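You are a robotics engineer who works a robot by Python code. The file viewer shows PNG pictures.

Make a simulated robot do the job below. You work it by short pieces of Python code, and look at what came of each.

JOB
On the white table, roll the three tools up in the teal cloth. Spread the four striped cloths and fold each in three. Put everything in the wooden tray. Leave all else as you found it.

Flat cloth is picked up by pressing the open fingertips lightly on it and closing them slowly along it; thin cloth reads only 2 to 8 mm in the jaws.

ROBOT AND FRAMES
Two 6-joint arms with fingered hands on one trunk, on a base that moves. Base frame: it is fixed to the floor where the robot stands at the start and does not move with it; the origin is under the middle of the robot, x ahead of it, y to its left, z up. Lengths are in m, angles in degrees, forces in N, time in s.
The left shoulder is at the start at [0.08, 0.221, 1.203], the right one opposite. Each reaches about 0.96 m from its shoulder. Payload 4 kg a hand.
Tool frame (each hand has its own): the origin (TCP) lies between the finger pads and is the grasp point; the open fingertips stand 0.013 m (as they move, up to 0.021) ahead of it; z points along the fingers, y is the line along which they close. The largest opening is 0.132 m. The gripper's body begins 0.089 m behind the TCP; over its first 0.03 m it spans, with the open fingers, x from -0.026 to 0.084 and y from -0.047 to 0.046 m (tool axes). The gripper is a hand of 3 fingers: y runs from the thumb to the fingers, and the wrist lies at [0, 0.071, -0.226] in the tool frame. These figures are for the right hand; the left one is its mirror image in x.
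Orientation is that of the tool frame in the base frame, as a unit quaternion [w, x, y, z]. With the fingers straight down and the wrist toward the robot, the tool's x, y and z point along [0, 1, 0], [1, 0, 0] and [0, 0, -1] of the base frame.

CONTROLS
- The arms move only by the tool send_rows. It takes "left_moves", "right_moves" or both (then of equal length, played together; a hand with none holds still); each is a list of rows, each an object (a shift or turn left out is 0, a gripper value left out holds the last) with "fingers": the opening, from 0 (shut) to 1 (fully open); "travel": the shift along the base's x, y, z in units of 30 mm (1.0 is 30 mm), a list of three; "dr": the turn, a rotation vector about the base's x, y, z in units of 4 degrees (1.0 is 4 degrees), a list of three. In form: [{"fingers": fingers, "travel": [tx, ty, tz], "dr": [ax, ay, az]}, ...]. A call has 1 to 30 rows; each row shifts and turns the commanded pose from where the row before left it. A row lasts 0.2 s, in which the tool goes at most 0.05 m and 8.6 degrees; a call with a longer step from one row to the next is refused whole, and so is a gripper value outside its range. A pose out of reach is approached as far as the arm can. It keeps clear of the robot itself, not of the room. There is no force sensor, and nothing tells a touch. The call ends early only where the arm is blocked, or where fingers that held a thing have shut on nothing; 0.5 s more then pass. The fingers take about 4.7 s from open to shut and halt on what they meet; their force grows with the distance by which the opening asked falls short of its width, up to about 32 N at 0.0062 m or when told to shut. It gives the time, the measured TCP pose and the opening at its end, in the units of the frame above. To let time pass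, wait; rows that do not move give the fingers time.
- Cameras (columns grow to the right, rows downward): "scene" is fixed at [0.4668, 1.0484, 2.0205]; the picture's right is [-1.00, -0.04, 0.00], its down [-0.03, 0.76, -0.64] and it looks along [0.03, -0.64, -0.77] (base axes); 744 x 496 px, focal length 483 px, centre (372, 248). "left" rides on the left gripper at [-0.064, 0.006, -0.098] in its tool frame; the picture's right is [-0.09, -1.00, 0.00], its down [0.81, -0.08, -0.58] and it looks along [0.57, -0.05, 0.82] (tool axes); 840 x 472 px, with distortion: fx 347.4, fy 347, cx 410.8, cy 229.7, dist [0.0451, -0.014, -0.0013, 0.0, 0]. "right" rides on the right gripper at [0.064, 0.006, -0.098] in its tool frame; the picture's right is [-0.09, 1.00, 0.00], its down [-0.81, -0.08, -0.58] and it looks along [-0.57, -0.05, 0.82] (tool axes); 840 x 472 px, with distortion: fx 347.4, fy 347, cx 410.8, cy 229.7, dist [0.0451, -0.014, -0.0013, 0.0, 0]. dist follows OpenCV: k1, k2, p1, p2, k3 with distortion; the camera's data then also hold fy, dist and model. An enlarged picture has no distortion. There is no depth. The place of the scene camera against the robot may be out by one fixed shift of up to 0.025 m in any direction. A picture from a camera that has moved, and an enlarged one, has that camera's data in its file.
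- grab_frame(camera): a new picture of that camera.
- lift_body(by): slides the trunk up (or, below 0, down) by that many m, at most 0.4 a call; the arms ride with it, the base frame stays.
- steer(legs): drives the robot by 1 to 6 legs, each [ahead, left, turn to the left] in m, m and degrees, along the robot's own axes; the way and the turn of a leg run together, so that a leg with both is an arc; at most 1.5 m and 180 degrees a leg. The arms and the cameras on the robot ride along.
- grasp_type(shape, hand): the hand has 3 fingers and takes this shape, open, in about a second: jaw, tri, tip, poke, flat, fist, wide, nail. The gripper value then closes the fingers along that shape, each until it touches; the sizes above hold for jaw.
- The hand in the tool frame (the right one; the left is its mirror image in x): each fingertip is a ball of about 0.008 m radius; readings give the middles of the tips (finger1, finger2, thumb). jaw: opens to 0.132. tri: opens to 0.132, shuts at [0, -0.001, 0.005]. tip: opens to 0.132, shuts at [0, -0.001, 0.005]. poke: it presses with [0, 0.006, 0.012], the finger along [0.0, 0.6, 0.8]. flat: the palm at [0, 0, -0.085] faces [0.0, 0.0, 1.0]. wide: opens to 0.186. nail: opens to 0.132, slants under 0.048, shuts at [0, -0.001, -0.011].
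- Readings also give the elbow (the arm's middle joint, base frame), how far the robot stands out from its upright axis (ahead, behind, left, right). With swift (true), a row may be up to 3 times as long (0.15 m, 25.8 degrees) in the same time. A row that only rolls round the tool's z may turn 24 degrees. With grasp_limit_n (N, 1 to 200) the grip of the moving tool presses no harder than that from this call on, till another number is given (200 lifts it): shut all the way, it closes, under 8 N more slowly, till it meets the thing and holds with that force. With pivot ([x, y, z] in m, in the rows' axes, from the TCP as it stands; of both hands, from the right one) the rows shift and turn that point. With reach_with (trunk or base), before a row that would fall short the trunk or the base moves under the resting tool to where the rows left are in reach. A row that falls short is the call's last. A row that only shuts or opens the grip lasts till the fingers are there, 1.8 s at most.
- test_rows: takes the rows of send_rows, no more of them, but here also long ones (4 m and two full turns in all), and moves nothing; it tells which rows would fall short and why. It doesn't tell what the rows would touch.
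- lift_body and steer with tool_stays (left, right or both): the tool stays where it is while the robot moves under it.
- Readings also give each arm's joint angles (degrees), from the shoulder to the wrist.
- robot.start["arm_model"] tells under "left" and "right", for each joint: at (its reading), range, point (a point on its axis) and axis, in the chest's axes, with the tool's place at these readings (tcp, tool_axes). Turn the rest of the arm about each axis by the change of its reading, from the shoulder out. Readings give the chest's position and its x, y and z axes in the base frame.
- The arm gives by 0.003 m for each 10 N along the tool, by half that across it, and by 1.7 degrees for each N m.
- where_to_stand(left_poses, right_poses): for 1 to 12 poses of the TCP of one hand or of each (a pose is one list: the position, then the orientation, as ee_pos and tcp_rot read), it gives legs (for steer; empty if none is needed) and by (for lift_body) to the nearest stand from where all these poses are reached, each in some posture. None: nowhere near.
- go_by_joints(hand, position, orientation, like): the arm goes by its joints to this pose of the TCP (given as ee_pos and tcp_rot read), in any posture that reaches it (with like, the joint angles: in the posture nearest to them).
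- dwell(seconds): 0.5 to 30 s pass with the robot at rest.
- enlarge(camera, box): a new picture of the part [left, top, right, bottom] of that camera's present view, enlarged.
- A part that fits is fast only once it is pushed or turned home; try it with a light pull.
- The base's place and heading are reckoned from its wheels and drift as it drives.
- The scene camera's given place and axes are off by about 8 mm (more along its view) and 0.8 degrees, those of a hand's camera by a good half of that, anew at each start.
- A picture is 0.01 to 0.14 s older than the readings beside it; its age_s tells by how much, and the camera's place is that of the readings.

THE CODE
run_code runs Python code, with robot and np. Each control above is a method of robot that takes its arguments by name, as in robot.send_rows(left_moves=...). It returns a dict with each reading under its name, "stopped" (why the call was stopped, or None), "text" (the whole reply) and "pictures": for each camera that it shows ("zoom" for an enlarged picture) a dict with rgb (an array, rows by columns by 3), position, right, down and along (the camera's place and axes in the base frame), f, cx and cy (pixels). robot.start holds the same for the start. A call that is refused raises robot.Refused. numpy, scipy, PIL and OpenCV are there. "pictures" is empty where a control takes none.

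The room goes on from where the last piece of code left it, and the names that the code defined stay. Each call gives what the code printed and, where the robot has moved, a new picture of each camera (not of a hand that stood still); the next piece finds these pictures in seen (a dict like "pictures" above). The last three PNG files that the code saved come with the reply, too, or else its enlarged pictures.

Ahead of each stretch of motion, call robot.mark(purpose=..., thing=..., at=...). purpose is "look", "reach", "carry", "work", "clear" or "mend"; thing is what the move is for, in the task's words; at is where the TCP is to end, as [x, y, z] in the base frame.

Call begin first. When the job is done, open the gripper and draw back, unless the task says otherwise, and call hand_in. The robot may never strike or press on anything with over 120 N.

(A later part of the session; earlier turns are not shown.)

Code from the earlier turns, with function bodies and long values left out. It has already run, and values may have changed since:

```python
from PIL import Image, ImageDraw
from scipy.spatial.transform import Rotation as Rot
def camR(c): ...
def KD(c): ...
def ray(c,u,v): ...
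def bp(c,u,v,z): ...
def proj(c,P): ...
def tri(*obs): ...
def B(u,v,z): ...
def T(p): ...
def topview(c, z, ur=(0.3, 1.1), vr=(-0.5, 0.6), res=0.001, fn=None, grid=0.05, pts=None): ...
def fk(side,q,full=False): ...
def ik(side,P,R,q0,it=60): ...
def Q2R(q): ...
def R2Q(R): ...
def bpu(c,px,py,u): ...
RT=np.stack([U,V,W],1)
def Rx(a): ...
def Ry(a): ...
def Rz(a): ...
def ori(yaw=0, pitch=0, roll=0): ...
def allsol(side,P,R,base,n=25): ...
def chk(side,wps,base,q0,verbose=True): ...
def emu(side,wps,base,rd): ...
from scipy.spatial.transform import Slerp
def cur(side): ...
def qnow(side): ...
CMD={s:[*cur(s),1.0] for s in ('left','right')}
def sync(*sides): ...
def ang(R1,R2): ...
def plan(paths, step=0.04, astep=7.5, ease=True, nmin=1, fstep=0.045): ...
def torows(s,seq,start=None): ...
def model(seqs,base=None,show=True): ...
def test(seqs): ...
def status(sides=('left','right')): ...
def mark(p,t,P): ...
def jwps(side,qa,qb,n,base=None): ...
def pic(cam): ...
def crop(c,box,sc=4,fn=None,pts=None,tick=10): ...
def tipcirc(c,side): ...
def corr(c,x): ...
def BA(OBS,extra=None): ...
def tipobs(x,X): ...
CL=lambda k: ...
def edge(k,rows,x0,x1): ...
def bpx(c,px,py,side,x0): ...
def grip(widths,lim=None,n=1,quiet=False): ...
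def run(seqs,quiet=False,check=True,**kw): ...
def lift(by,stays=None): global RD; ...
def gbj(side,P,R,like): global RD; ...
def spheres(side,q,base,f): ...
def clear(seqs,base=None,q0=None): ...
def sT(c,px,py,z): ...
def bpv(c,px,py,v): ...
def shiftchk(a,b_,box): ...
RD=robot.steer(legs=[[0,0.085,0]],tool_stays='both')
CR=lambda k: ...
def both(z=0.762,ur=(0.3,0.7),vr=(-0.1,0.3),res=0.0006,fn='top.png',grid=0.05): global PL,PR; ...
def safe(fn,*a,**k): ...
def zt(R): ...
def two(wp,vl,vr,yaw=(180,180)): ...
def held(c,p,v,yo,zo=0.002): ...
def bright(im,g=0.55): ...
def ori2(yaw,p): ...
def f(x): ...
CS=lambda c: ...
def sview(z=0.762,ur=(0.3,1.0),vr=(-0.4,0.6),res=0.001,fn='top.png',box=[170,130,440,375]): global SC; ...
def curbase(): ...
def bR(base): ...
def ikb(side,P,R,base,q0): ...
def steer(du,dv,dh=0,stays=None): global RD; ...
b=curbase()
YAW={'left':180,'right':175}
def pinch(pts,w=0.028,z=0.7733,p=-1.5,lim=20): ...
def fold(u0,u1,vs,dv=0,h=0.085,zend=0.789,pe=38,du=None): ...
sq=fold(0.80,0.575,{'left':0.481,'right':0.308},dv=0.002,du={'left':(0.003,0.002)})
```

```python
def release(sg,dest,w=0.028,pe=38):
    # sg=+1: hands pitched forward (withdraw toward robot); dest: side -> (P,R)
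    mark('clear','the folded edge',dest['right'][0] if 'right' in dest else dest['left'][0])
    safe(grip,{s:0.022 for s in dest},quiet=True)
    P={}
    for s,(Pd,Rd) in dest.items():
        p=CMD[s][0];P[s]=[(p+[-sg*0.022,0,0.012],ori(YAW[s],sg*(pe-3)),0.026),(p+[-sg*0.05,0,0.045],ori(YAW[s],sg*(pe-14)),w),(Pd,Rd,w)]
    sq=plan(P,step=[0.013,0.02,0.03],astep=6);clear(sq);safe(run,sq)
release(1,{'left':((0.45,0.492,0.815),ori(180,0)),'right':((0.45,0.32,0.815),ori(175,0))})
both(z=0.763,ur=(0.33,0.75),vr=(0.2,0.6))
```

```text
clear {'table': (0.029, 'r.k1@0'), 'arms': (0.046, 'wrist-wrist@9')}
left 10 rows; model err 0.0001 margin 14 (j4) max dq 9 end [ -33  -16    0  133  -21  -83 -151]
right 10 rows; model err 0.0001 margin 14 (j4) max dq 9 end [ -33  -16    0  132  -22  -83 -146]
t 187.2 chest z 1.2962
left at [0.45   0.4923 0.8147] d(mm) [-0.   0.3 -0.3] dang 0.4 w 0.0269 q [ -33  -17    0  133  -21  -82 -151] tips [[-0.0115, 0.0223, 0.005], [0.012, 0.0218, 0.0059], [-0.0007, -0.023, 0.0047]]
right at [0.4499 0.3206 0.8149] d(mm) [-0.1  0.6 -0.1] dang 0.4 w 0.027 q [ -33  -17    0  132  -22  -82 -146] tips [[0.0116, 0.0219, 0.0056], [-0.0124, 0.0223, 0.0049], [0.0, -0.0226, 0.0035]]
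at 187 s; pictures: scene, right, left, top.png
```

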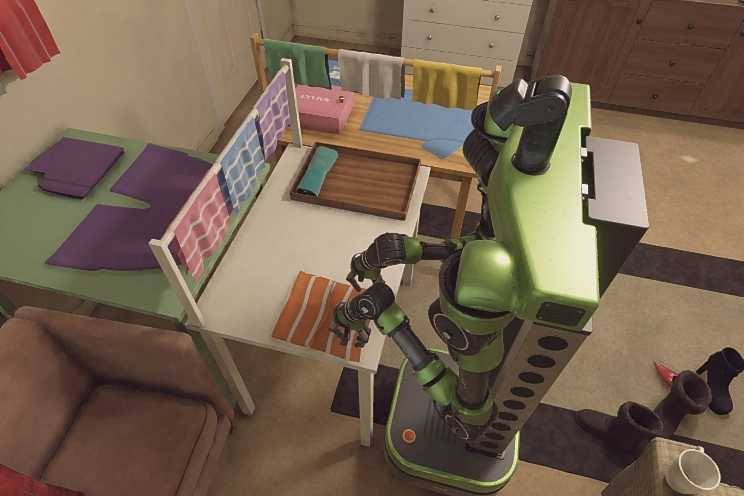

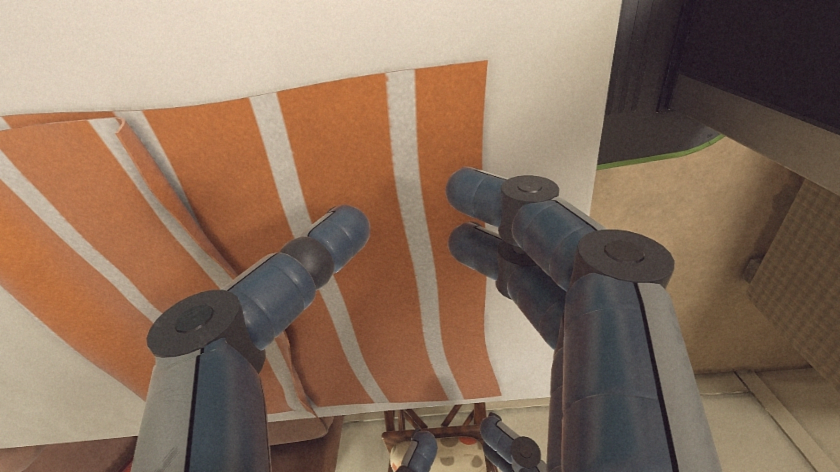

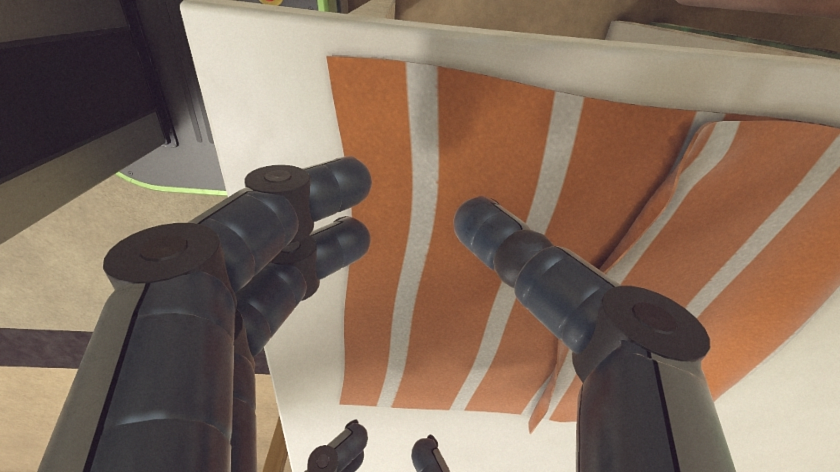

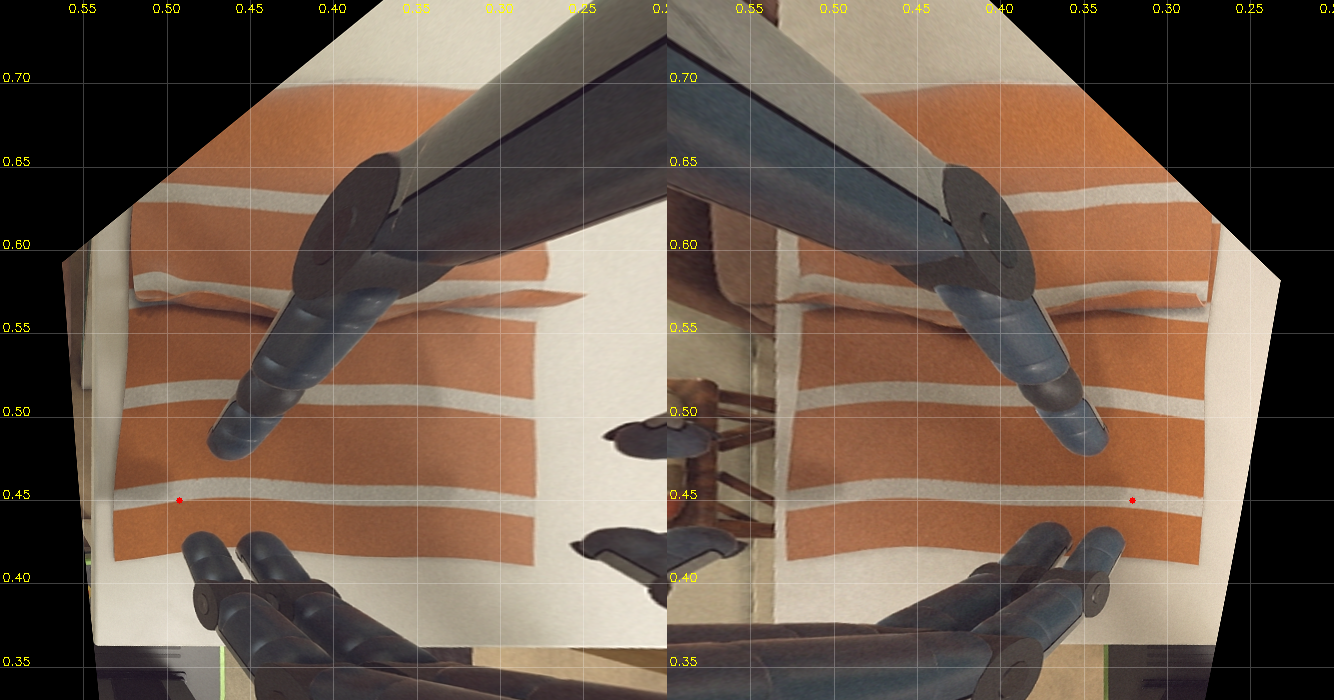

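```python
mark('reach','the near edge of the orange striped cloth',(0.429,0.319,0.7733))
pinch({'left':(0.432,0.492),'right':(0.429,0.319)},p=-2)
sview(vr=(0.1,0.6),ur=(0.3,0.8),box=[230,240,410,370]);
```

```text
clear {'table': (0.048, 'r.kt@5'), 'arms': (0.046, 'wrist-wrist@0')}
left 6 rows; model err 0.0001 margin 14 (j4) max dq 1 end [ -34  -19    0  129  -21  -78 -148]
right 6 rows; model err 0.0001 margin 15 (j4) max dq 2 end [ -34  -20    0  129  -22  -78 -142]
t 188.6 chest z 1.2964
left at [0.4325 0.492  0.7746] d(mm) [0.5 0.  1.3] dang 0.2 w 0.027 q [ -34  -20    0  128  -22  -77 -147] tips [[-0.0115, 0.0223, 0.005], [0.012, 0.0218, 0.0059], [-0.0007, -0.023, 0.0047]]
right at [0.4294 0.3191 0.7747] d(mm) [0.4 0.1 1.4] dang 0.3 w 0.0274 q [ -34  -20    0  128  -23  -77 -142] tips [[0.0116, 0.0219, 0.0056], [-0.0124, 0.0223, 0.0049], [0.0, -0.0226, 0.0035]]
left 1 rows; model err 0.0001 margin 18 (j4) max dq 1 end [ -34  -19    0  129  -21  -78 -148]
right 1 rows; model err 0.0001 margin 19 (j4) max dq 1 end [ -34  -20    0  128  -22  -78 -142]
t 190.6 chest z 1.2962
left at [0.4326 0.4922 0.775 ] d(mm) [0.6 0.2 1.7] dang 0.3 w 0.0 q [ -34  -20    0  128  -22  -77 -147] tips [[-0.012, 0.005, 0.006], [0.0118, 0.0028, 0.0059], [0.0, -0.0109, 0.0046]]
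right at [0.4293 0.3197 0.7749] d(mm) [0.3 0.7 1.6] dang 0.4 w 0.0 q [ -34  -20    0  128  -23  -77 -142] tips [[0.0117, 0.0042, 0.006], [-0.0115, 0.0036, 0.0058], [0.0005, -0.0108, 0.0036]]
at 191 s; pictures: scene, right, left, top.png
```

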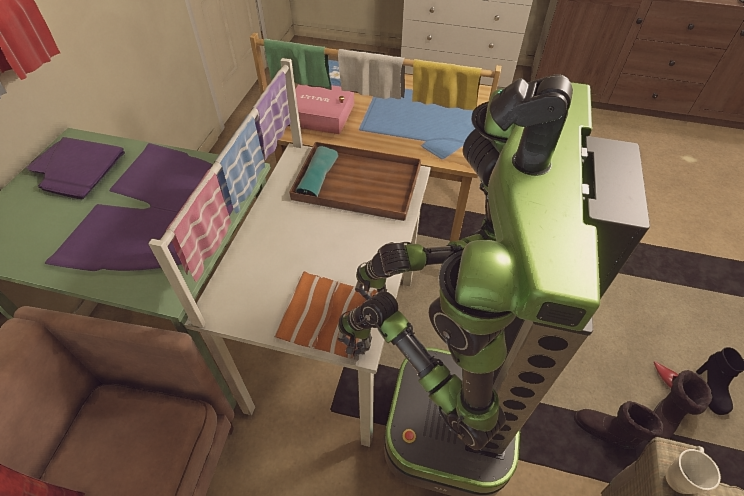

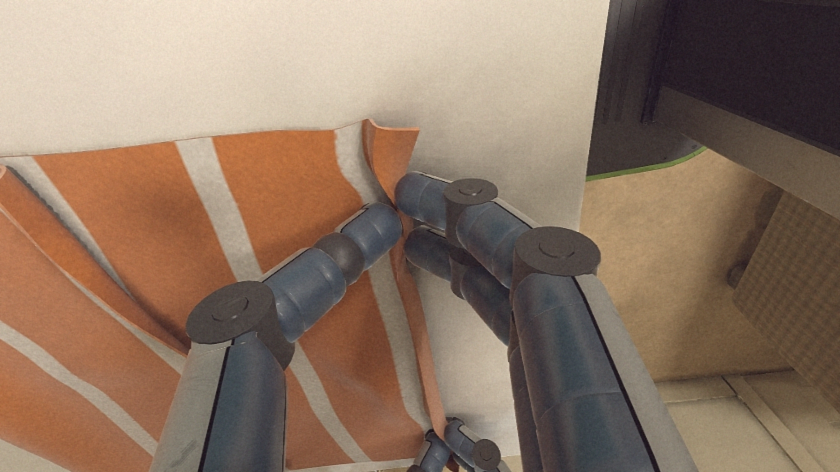

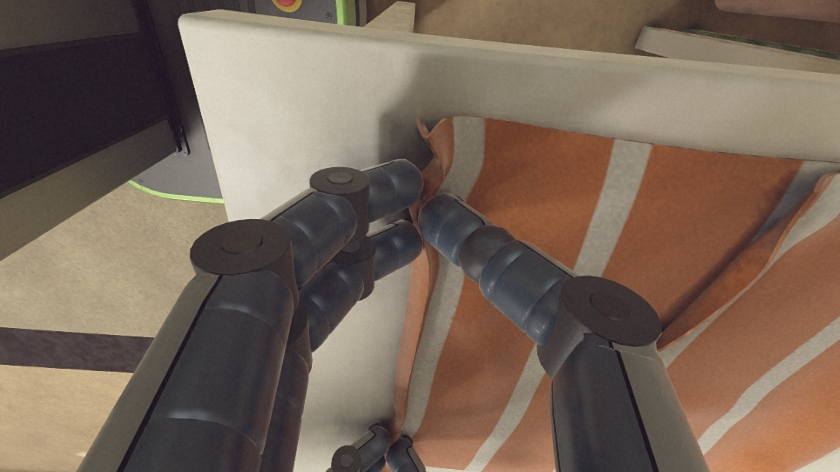

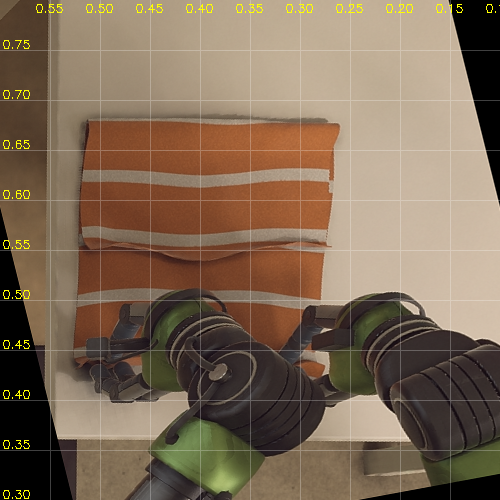

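```python
sq=fold(0.429,0.654,{'left':0.492,'right':0.319},dv=-0.009,du={'left':(0.003,0.003)},zend=0.793);clear(sq)
mark('work','the orange striped cloth',(0.654,0.31,0.793));safe(run,sq)
both(z=0.767,ur=(0.45,0.78),vr=(0.2,0.6))
```

```text
clear {'table': (0.031, 'r.kt@16'), 'arms': (0.047, 'wrist-wrist@16')}
left 17 rows; model err 0.0000 margin 6 (j7) max dq 9 end [ -14   36    0   61   -2  -96 -166]
right 17 rows; model err 0.0000 margin 7 (j6) max dq 8 end [ -13   35    0   62   -2  -96 -164]
t 194.7 chest z 1.2962
left at [0.6571 0.4824 0.7925] d(mm) [ 0.1 -0.6 -0.5] dang 0.2 w 0.0 q [ -14   35    0   63   -1  -96 -166] tips [[-0.0115, 0.0013, 0.0047], [0.0118, 0.0028, 0.0059], [0.0001, -0.0096, 0.0041]]
right at [0.655  0.3093 0.7922] d(mm) [ 1.  -0.7 -0.8] dang 0.1 w 0.0 q [ -13   34    0   64   -2  -96 -164] tips [[0.0117, 0.0042, 0.006], [-0.0115, 0.0036, 0.0058], [0.0001, -0.0099, 0.0042]]
at 195 s; pictures: scene, right, left, top.png
```

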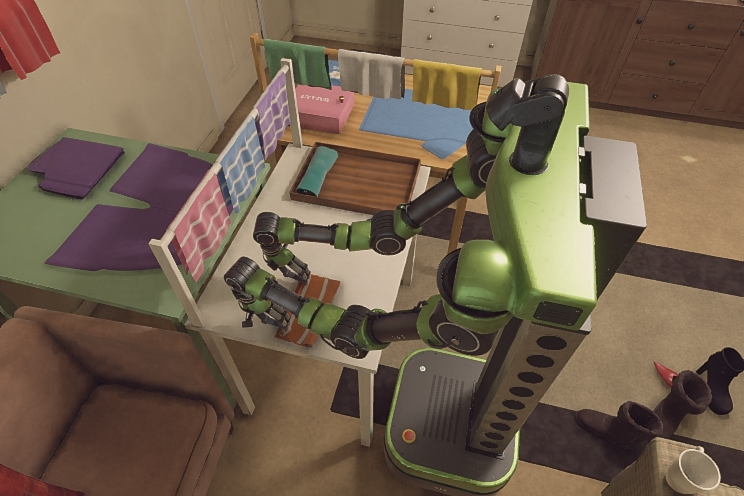

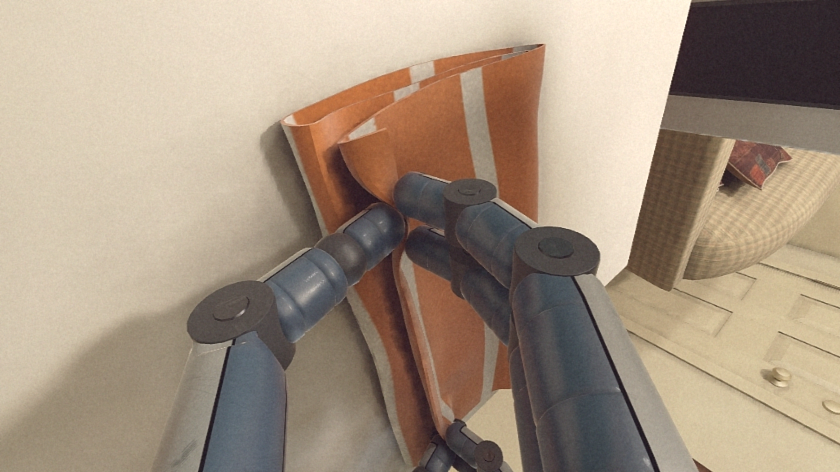

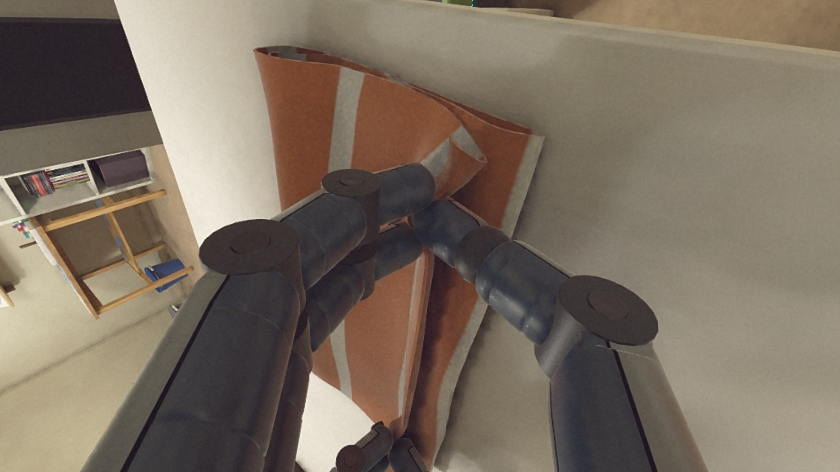

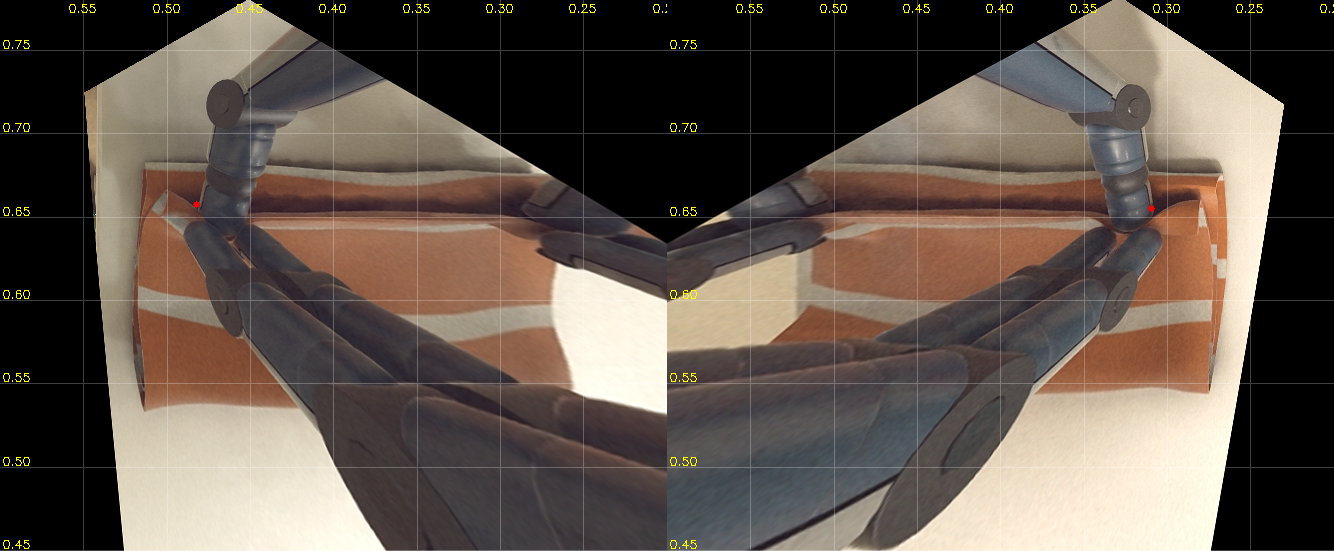

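```python
def release(sg,dest,w=0.028,pe=38,back=0.05):
    mark('clear','the folded edge',dest['right'][0] if 'right' in dest else dest['left'][0])
    safe(grip,{s:0.022 for s in dest},quiet=True)
    P={}
    for s,(Pd,Rd) in dest.items():
        p=CMD[s][0];P[s]=[(p+[-sg*0.02,0,0.011],ori(YAW[s],sg*(pe-3)),0.026),(p+[-sg*back,0,0.04],Slerp([0,1],Rot.from_matrix([CMD[s][1],Rd]))(0.45).as_matrix(),w),(Pd,Rd,w)]
    sq=plan(P,step=[0.013,0.02,0.03],astep=6);clear(sq);safe(run,sq)
release(-1,{'left':((0.665,0.472,0.825),ori2(165,5)),'right':((0.665,0.305,0.825),ori2(160,5))},w=0.036,back=0.028)
both(z=0.767,ur=(0.45,0.78),vr=(0.2,0.6))
```

```text
clear {'table': (0.034, 'r.kt@0'), 'arms': (0.043, 'wrist-wrist@8')}
left 9 rows; model err 0.0312 margin 0 (j7) max dq 7 end [ -18   17    0   99   -3  -81 -172]
right 9 rows; model err 0.0000 margin 8 (j7) max dq 7 end [ -17   17    0   98  -19  -86 -147]
Traceback (most recent call last):
  File "code74", line 9, in <module>
    release(-1,{'left':((0.665,0.472,0.825),ori2(165,5)),'right':((0.665,0.305,0.825),ori2(160,5))},w=0.036,back=0.028)
    ~~~~~~~^^^^^^^^^^^^^^^^^^^^^^^^^^^^^^^^^^^^^^^^^^^^^^^^^^^^^^^^^^^^^^^^^^^^^^^^^^^^^^^^^^^^^^^^^^^^^^^^^^^^^^^^^^^^
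  File "code74", line 8, in release
    sq=plan(P,step=[0.013,0.02,0.03],astep=6);clear(sq);safe(run,sq)
                                                        ~~~~^^^^^^^^
  File "code41", line 4, in safe
    try: fn(*a,**k);return True
         ~~^^^^^^^^
  File "code27", line 6, in run
    assert all(v[0]<0.002 for v in res.values()),('model says out of reach',res)
           ~~~^^^^^^^^^^^^^^^^^^^^^^^^^^^^^^^^^^
AssertionError: ('model says out of reach', {'left': (np.float64(0.031219592099653984), np.float64(0.0)), 'right': (np.float64(1.2274006772808815e-05), np.float64(7.98240479827308))})
at 196 s; pictures: scene, right, left
```

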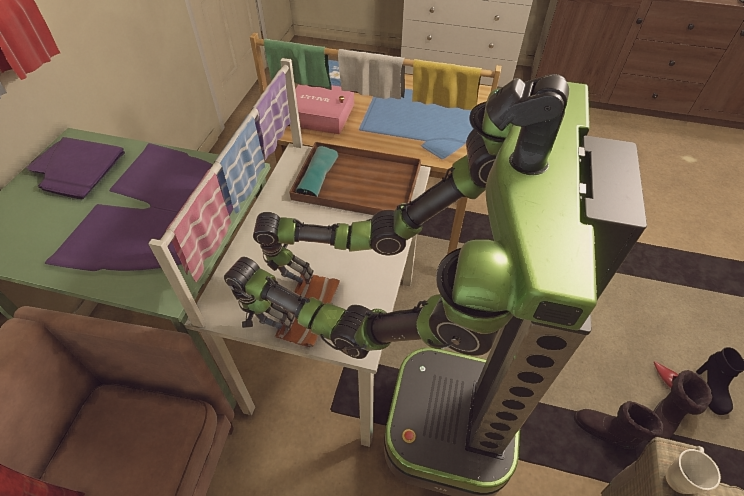

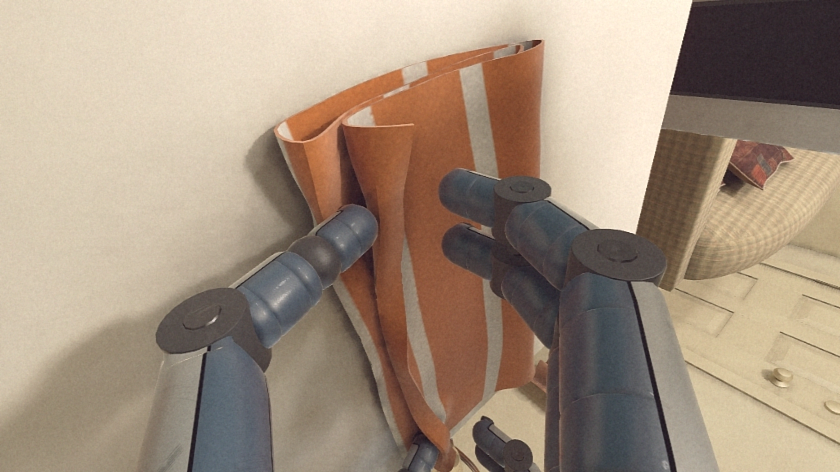

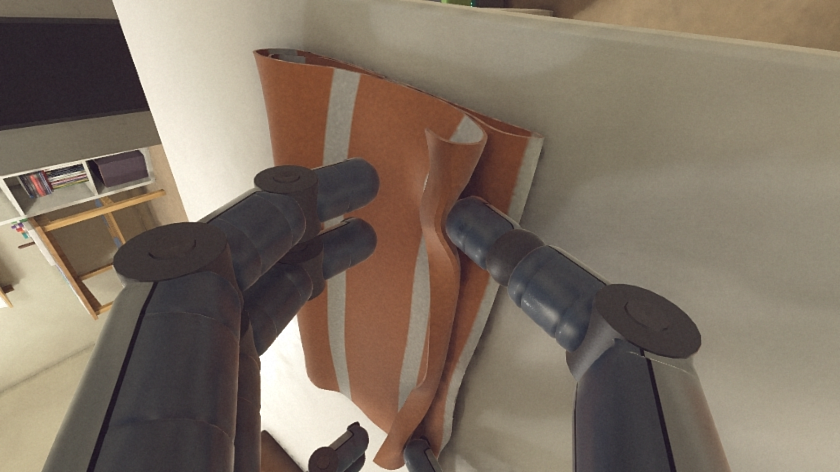

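```python
P={}
for s,y,v in (('left',180,0.476),('right',163,0.303)):
    p=CMD[s][0];P[s]=[(p+[0.018,0,0.002],ori(YAW[s],-25),0.024),(p+[0.04,0,-0.006],ori(YAW[s],-6),0.026),(p+[0.05,0,0.003],ori(YAW[s],0),0.03),((0.675,v,0.825),ori2(y,5),0.036)]
sq=plan(P,step=[0.01,0.01,0.012,0.018],astep=6);clear(sq);safe(run,sq)
both(z=0.767,ur=(0.45,0.78),vr=(0.2,0.6))
```

```text
clear {'table': (0.035, 'r.kt@0'), 'arms': (0.038, 'wrist-wrist@9')}
left 10 rows; model err 0.0000 margin 6 (j7) max dq 6 end [ -18   19    0   96  -12  -82 -163]
right 10 rows; model err 0.0000 margin 8 (j7) max dq 6 end [ -16   18    0   97  -17  -84 -150]
t 198.9 chest z 1.2962
left at [0.6752 0.4757 0.8238] d(mm) [ 0.2 -0.3 -1.2] dang 0.3 w 0.0354 q [ -18   18    0   96  -12  -81 -163] tips [[-0.0115, 0.0263, 0.0054], [0.0123, 0.0243, 0.0067], [0.0001, -0.0272, 0.0037]]
right at [0.6752 0.303  0.8248] d(mm) [ 0.2  0.  -0.2] dang 0.3 w 0.0354 q [ -16   18    0   97  -17  -83 -150] tips [[0.0122, 0.0266, 0.0041], [-0.0122, 0.0255, 0.0053], [0.0001, -0.0262, 0.0036]]
at 199 s; pictures: scene, right, left, top.png
```

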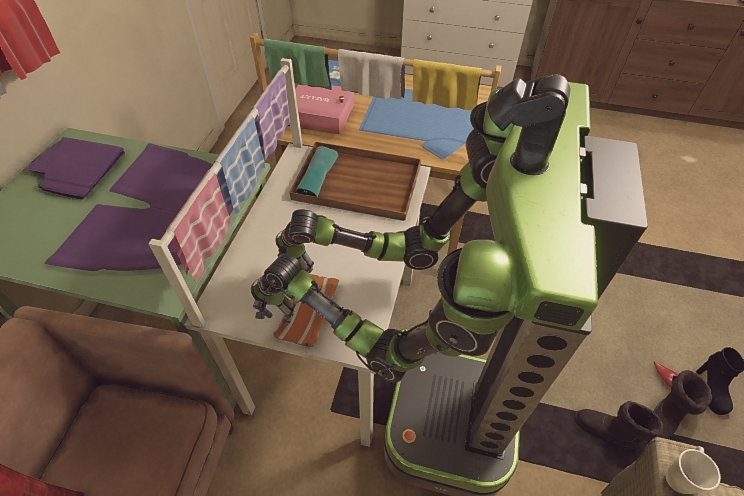

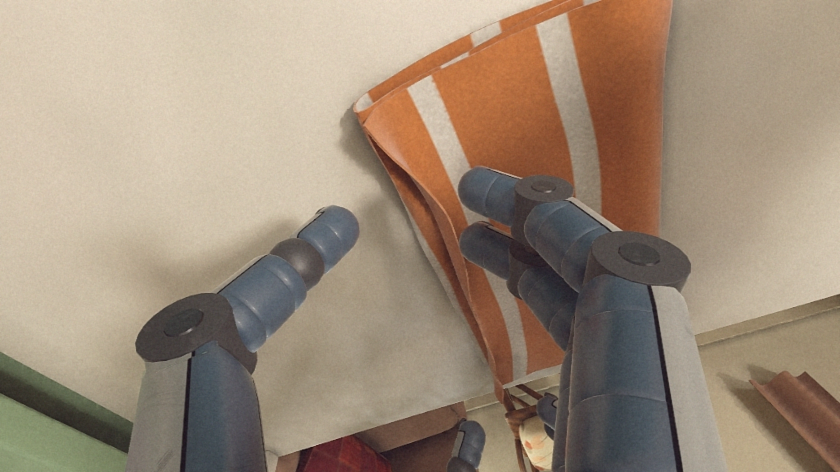

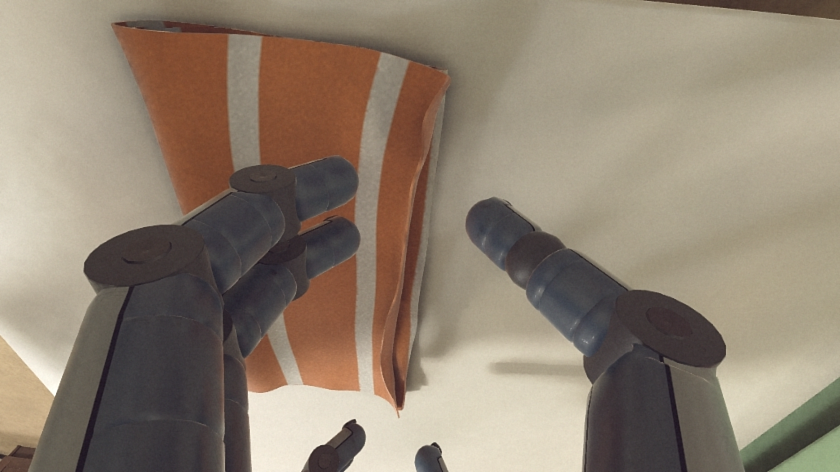

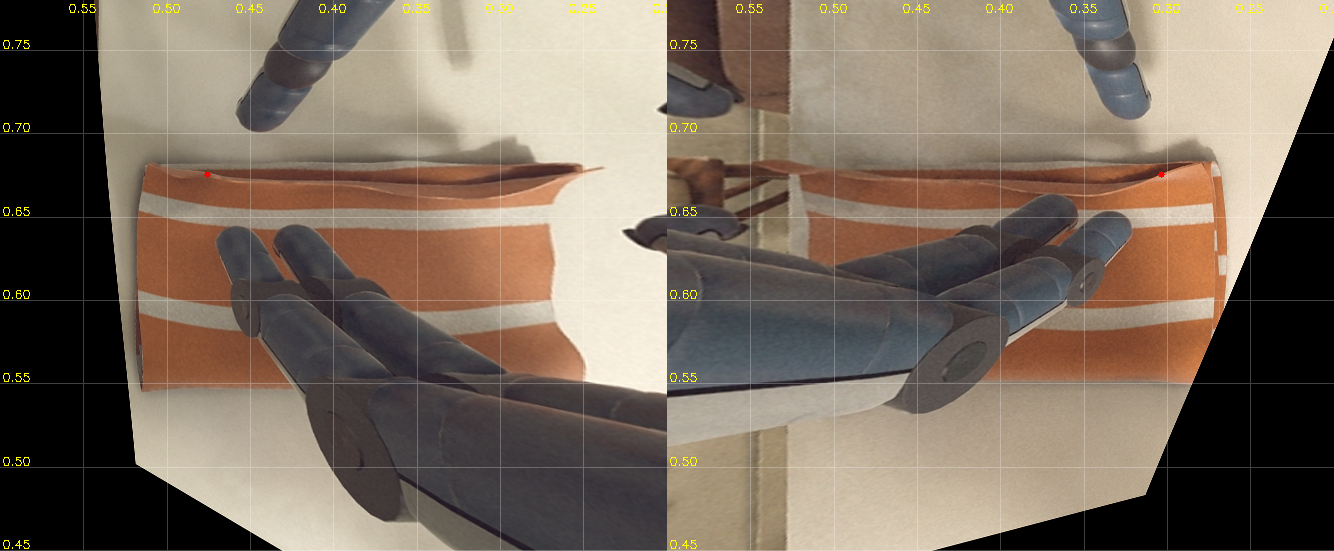

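```python
def pinch2(pts,w=0.036,z=0.7735,p=5,lim=12):
    sq=plan({s:[((u,v,z+0.016),ori2(y,p),w),((u,v,z),ori2(y,p),w)] for s,(u,v,y) in pts.items()},step=[0.016,0.006]);clear(sq);safe(run,sq)
    safe(grip,{s:0 for s in pts},lim)
mark('reach','the folded orange cloth',(0.666,0.305,0.7735))
pinch2({'left':(0.665,0.476,180),'right':(0.667,0.306,163)})
```

```text
clear {'table': (0.046, 'r.kt@5'), 'arms': (0.035, 'wrist-wrist@2')}
left 6 rows; model err 0.0001 margin 9 (j7) max dq 2 end [ -19   15    0   92  -12  -75 -162]
right 6 rows; model err 0.0001 margin 22 (j7) max dq 2 end [ -17   15    0   92  -18  -77 -147]
t 200.4 chest z 1.2965
left at [0.666  0.4751 0.776 ] d(mm) [ 1.  -0.9  2.5] dang 0.4 w 0.0357 q [ -19   15    0   92  -12  -74 -161] tips [[-0.0115, 0.0263, 0.0054], [0.0123, 0.0243, 0.0067], [0.0001, -0.0272, 0.0037]]
right at [0.6674 0.3062 0.7764] d(mm) [0.4 0.2 2.9] dang 0.5 w 0.0357 q [ -17   15    0   92  -18  -76 -147] tips [[0.0122, 0.0266, 0.0041], [-0.0122, 0.0255, 0.0053], [0.0001, -0.0262, 0.0036]]
left 1 rows; model err 0.0000 margin 10 (j7) max dq 1 end [ -19   15    0   92  -12  -74 -162]
right 1 rows; model err 0.0000 margin 25 (j7) max dq 1 end [ -17   15    0   91  -18  -77 -147]
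t 202.8 chest z 1.2962
left at [0.6659 0.4746 0.7755] d(mm) [ 0.9 -1.4  2. ] dang 0.3 w 0.0 q [ -19   15    0   92  -12  -74 -161] tips [[-0.0128, 0.0045, 0.0045], [0.0121, 0.0042, 0.0053], [0.0005, -0.0103, 0.0036]]
right at [0.6675 0.307  0.7762] d(mm) [0.5 1.  2.7] dang 0.5 w 0.0 q [ -17   15    0   92  -18  -76 -147] tips [[0.0115, 0.0062, 0.0064], [-0.0122, 0.0051, 0.0049], [0.0001, -0.0076, 0.004]]
at 203 s; pictures: scene, right, left
```

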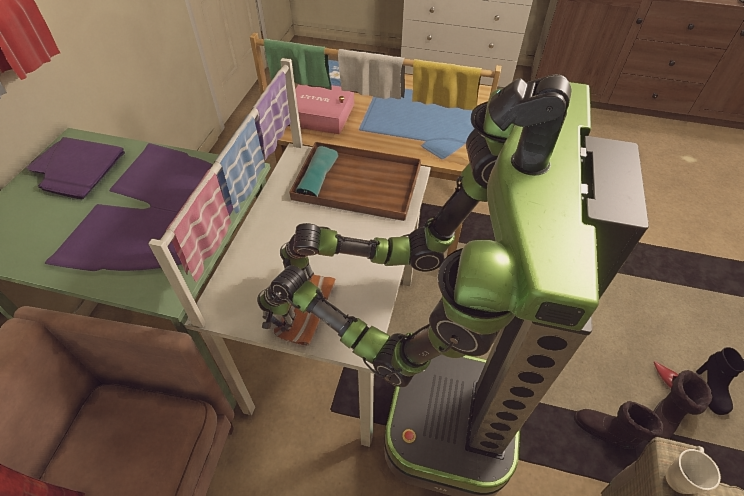

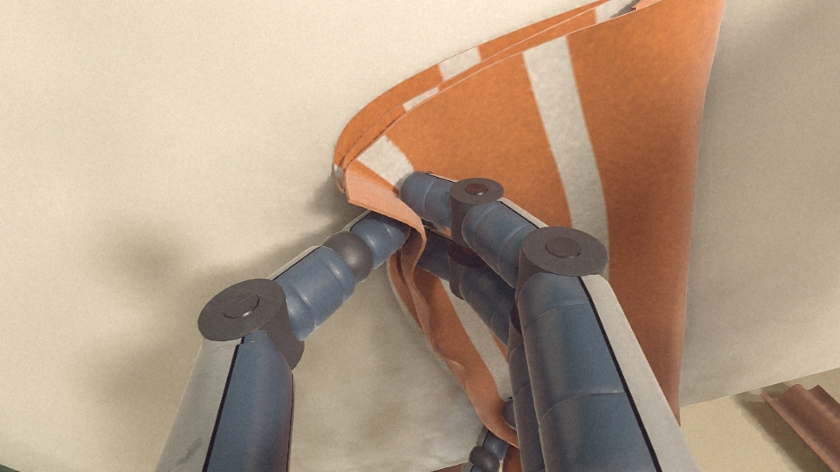

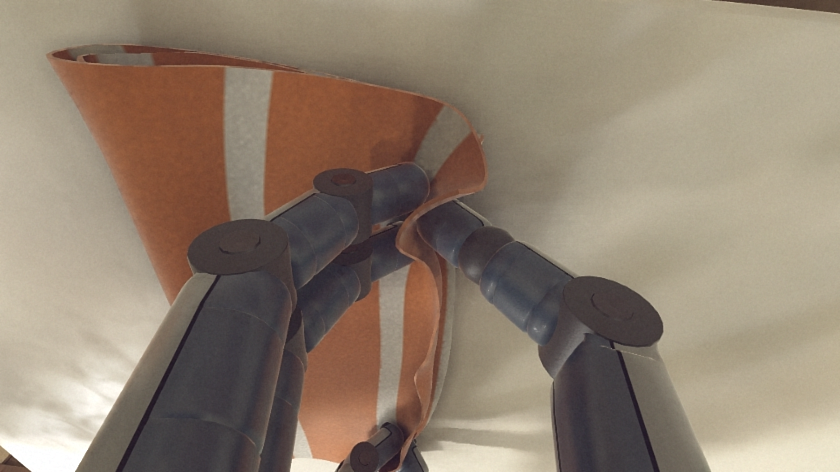

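```python
mark('carry','the folded orange cloth',(0.53,-0.28,0.79))
sq=plan({'left':[((0.655,0.476,0.825),ori2(180,3),0)],'right':[((0.657,0.306,0.825),ori2(163,3),0)]},step=0.012);safe(run,sq)
SZ=robot.enlarge(camera='scene',box=[245,270,355,360])['pictures']['zoom'];Image.fromarray(bright(SZ['rgb'],0.8)).save('b.png')
```

```text
left 6 rows; model err 0.0001 margin 9 (j7) max dq 2 end [ -19   15    0  101  -13  -81 -163]
right 6 rows; model err 0.0001 margin 23 (j7) max dq 2 end [ -17   15    0  101  -19  -84 -149]
t 204.6 chest z 1.2962
left at [0.6551 0.4753 0.8238] d(mm) [ 0.1 -0.7 -1.2] dang 0.4 w 0.0 q [ -20   14    0  101  -13  -81 -162] tips [[-0.0114, 0.0017, 0.0039], [0.0121, 0.0042, 0.0053], [0.0005, -0.0103, 0.0036]]
right at [0.6567 0.306  0.8242] d(mm) [-0.3 -0.  -0.8] dang 0.1 w 0.0 q [ -17   14    0  101  -19  -83 -149] tips [[0.0122, 0.005, 0.0058], [-0.0122, 0.0051, 0.0049], [0.0001, -0.0076, 0.004]]
at 205 s; pictures: scene, right, left, b.png
```

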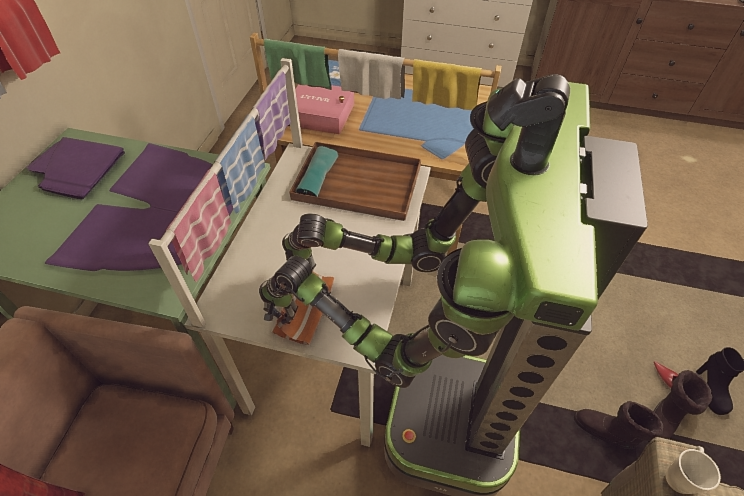

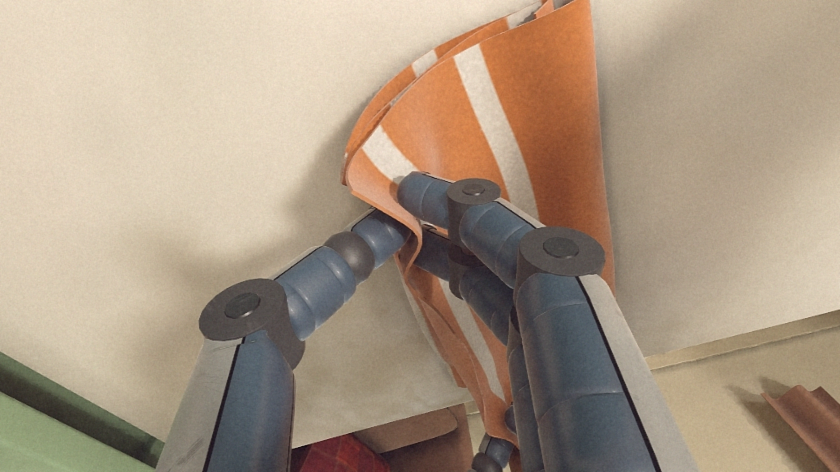

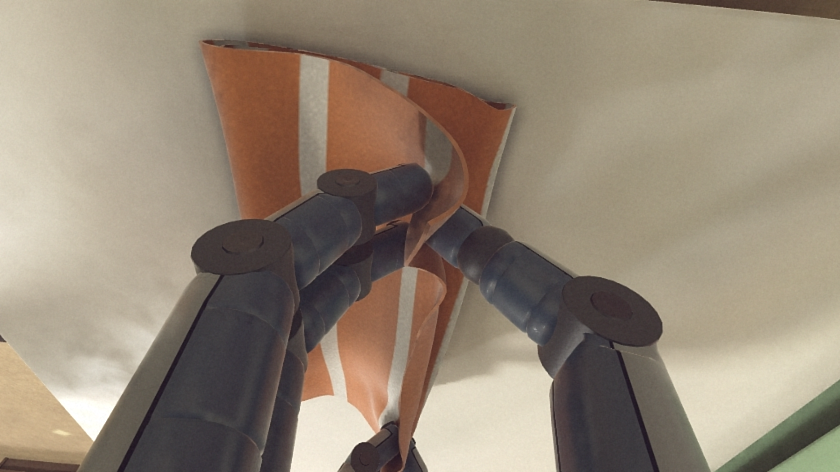

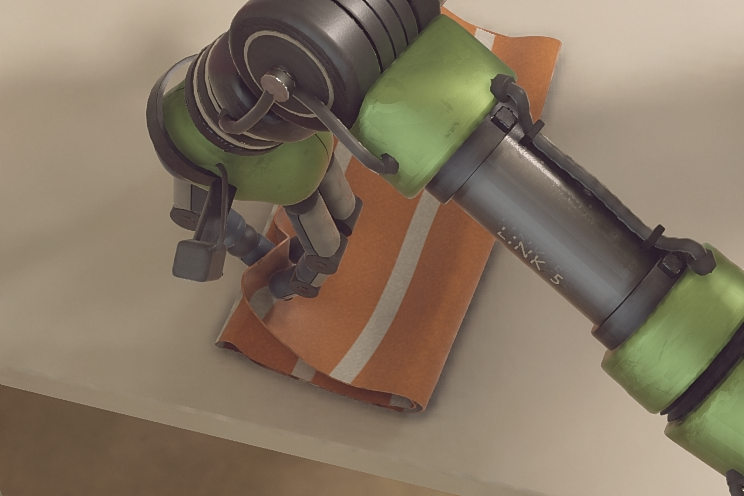

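```python
mark('mend','the folded orange cloth',(0.668,0.476,0.80))
sq=plan({'left':[((0.67,0.476,0.788),ori2(180,3),0)],'right':[((0.668,0.306,0.781),ori2(163,5),0)]},step=0.012);safe(run,sq,quiet=True)
safe(grip,{'left':0.02},quiet=True)
safe(run,plan({'left':[((0.672,0.476,0.80),ori2(180,4),0.05)]},step=0.01))
PL=CL(pic('left'));topview(PL,0.765,(0.5,0.78),(0.25,0.56),0.0004,fn='top.png',pts=[cur('left')[0]]);
```

```text
left 7 rows; model err 0.0001 margin 10 (j7) max dq 1 end [ -19   17    0   95  -12  -77 -162]
t 209.3 chest z 1.2962
left at [0.6727 0.4755 0.7991] d(mm) [ 0.7 -0.5 -0.9] dang 0.1 w 0.0491 q [ -19   16    0   94  -12  -76 -162] tips [[-0.0122, 0.0321, 0.0053], [0.012, 0.0325, 0.0061], [0.0, -0.0348, 0.0037]]
at 209 s; pictures: scene, right, left, top.png
```

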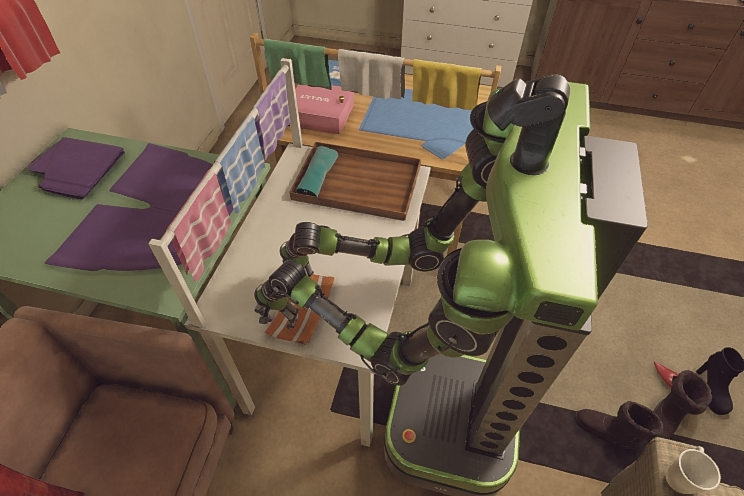

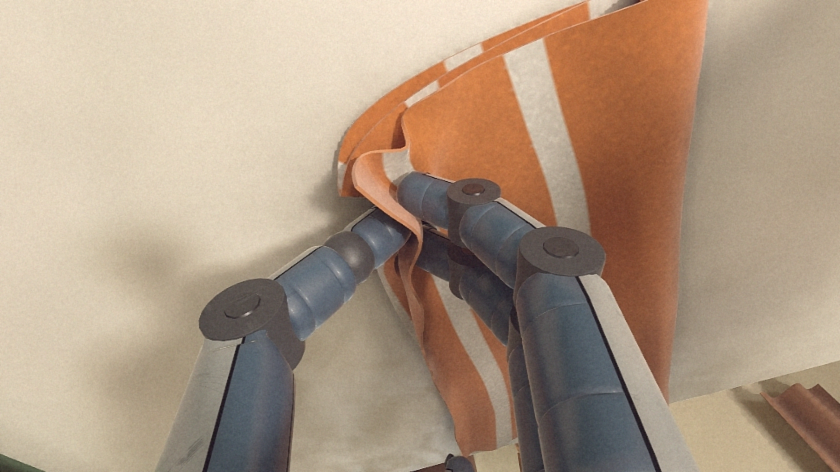

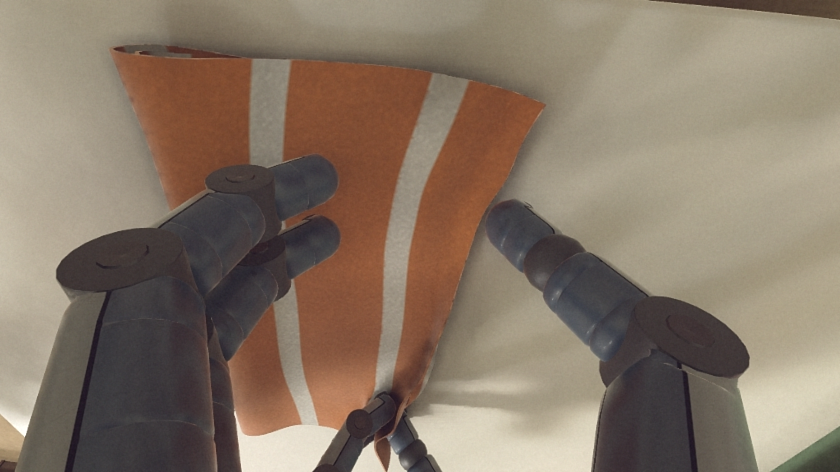

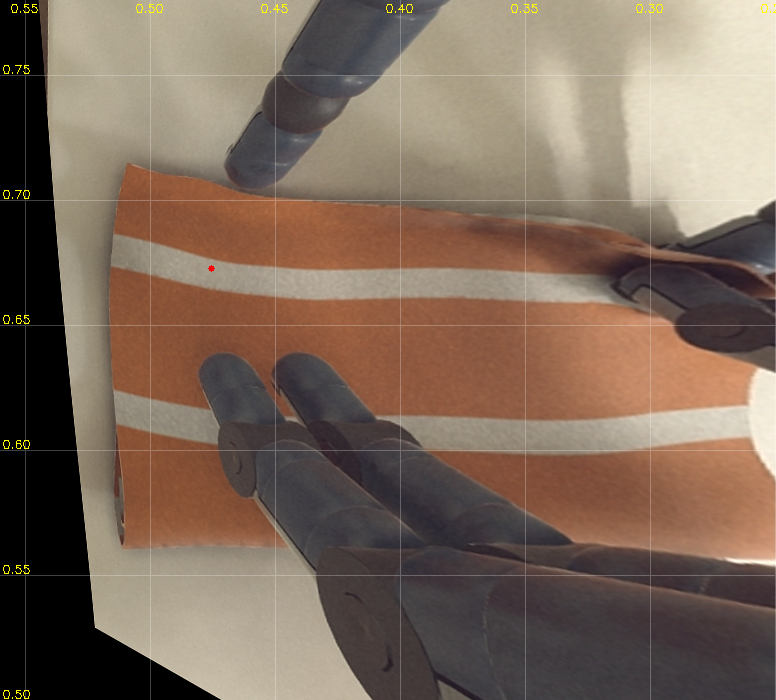

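```python
def sweep(pts,w0=0.05,dz=0.007,zc=0.774,shift=-0.016,lim=15,cap=16):
    # pts: side -> (u,v,yaw) of the TCP at the start; thumb on the table, fingers on the layers
    pw=lambda w:min(cap,np.degrees(np.arcsin(dz/(w+0.016))))
    def pose(s,w):
        u,v,y=pts[s];d=-(Rz(y)@np.array([1.,0,0]));return np.array([u,v,zc])+d*shift*(1-w/w0),ori2(y,pw(w))
    sq=plan({s:[(pose(s,w0)[0]+[0,0,0.014],pose(s,w0)[1],w0),(*pose(s,w0),w0)] for s in pts},step=[0.016,0.006]);clear(sq);safe(run,sq)
    ws=list(np.arange(w0-0.005,0.0124,-0.005))
    for k in range(4):
        if not ws: break
        sq={s:[(*pose(s,w),w/0.132) for w in ws] for s in pts}
        if safe(run,sq,quiet=True,grasp_limit_n=lim): break
        wn=max(RD[s+'_width'] for s in pts);ws=[w for w in ws if w<wn-0.002]
        for s in pts: CMD[s][2]=wn/0.132
    status(pts.keys())
    for k in range(2):
        if safe(run,{s:[(*pose(s,0.008),0.008/0.132),(*pose(s,0),0),(*pose(s,0),0),(*pose(s,0),0)] for s in pts},grasp_limit_n=lim): break
sweep({'left':(0.683,0.474,180)})
```

```text
clear {'table': (0.049, 'l.kt@4'), 'arms': (0.036, 'wrist-wrist@2')}
left 5 rows; model err 0.0001 margin 10 (j7) max dq 3 end [ -18   19    0   88  -11  -74 -162]
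t 210.5 chest z 1.2964
left at [0.6838 0.4734 0.7768] d(mm) [ 0.8 -0.6  2.8] dang 0.6 w 0.0488 q [ -18   18    0   88  -12  -74 -162] tips [[-0.0122, 0.0321, 0.0053], [0.012, 0.0325, 0.0061], [-0.0004, -0.0331, 0.0041]]
left at [0.6718 0.4729 0.7737] d(mm) [-0.  -1.1 -0.3] dang 0.1 w 0.0111 q [ -18   21    0   84   -9  -80 -162] tips [[-0.0118, 0.0088, 0.0023], [0.0119, 0.0091, 0.0041], [-0.0005, -0.008, 0.0014]]
left 4 rows; model err 0.0000 margin 9 (j7) max dq 3 end [ -17   23    0   83   -8  -83 -163]
t 213.6 chest z 1.2962
left at [0.6676 0.4726 0.7737] d(mm) [ 0.6 -1.4 -0.3] dang 0.2 w 0.0073 q [ -18   22    0   82   -8  -82 -163] tips [[-0.0118, 0.0075, 0.0021], [0.0121, 0.0065, 0.0049], [-0.0001, -0.0062, 0.0006]]
at 214 s; pictures: scene, left
```

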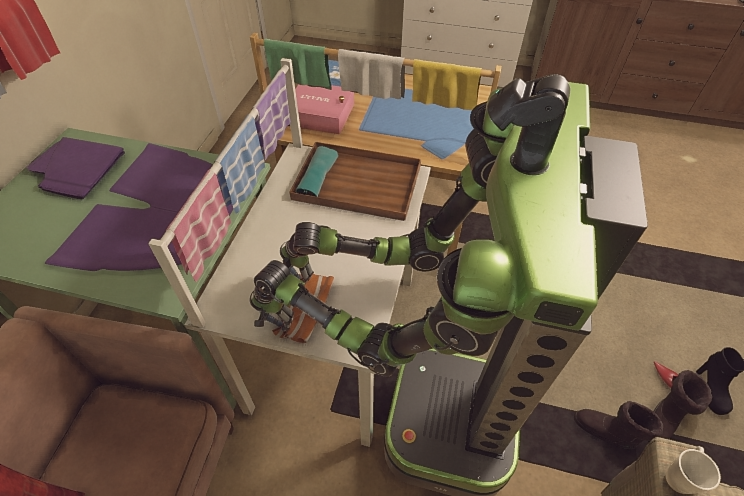

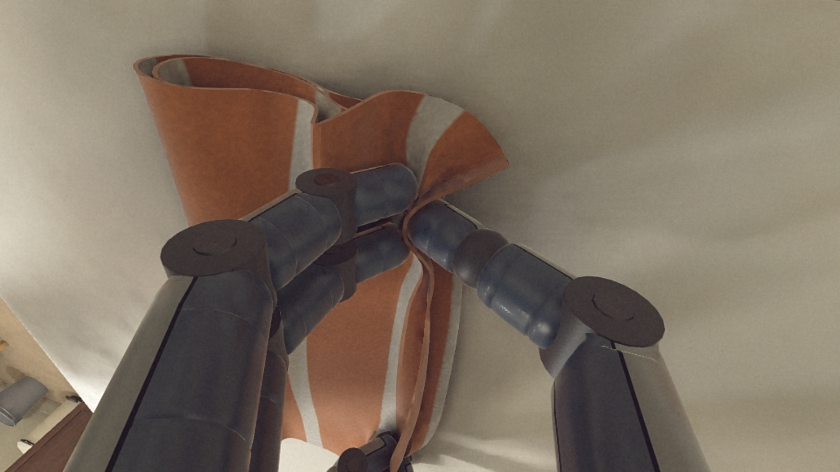

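```python
safe(grip,{'left':0},15)
mark('carry','the folded orange cloth',(0.53,-0.28,0.79))
sq=plan({'left':[((0.655,0.475,0.825),ori2(180,8),0)],'right':[((0.657,0.306,0.825),ori2(163,5),0)]},step=0.012);safe(run,sq)
SZ=robot.enlarge(camera='scene',box=[245,270,355,360])['pictures']['zoom'];Image.fromarray(bright(SZ['rgb'],0.8)).save('b.png')
```

```text
left 1 rows; model err 0.0000 margin 9 (j7) max dq 1 end [ -17   22    0   83   -8  -83 -163]
t 213.8 chest z 1.2962
left at [0.6676 0.4726 0.7737] d(mm) [ 0.6 -1.4 -0.3] dang 0.2 w 0.0073 q [ -18   22    0   82   -8  -82 -163] tips [[-0.0118, 0.0075, 0.0021], [0.0121, 0.0065, 0.0049], [-0.0001, -0.0062, 0.0006]]
left 6 rows; model err 0.0001 margin 9 (j7) max dq 3 end [ -19   18    0   98  -11  -86 -163]
right 6 rows; model err 0.0000 margin 22 (j7) max dq 2 end [ -17   16    0  100  -18  -86 -150]
t 215.5 chest z 1.2962
left at [0.6544 0.474  0.8232] d(mm) [-0.6 -1.  -1.8] dang 0.3 w 0.0072 q [ -19   17    0   98  -11  -85 -163] tips [[-0.0118, 0.0075, 0.0021], [0.0121, 0.0065, 0.0049], [-0.0001, -0.0062, 0.0006]]
right at [0.6566 0.3062 0.8244] d(mm) [-0.4  0.2 -0.6] dang 0.4 w 0.0 q [ -17   15    0  100  -18  -84 -149] tips [[0.0122, 0.005, 0.0058], [-0.0122, 0.0051, 0.0049], [0.0001, -0.0076, 0.004]]
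at 215 s; pictures: scene, right, left, b.png
```

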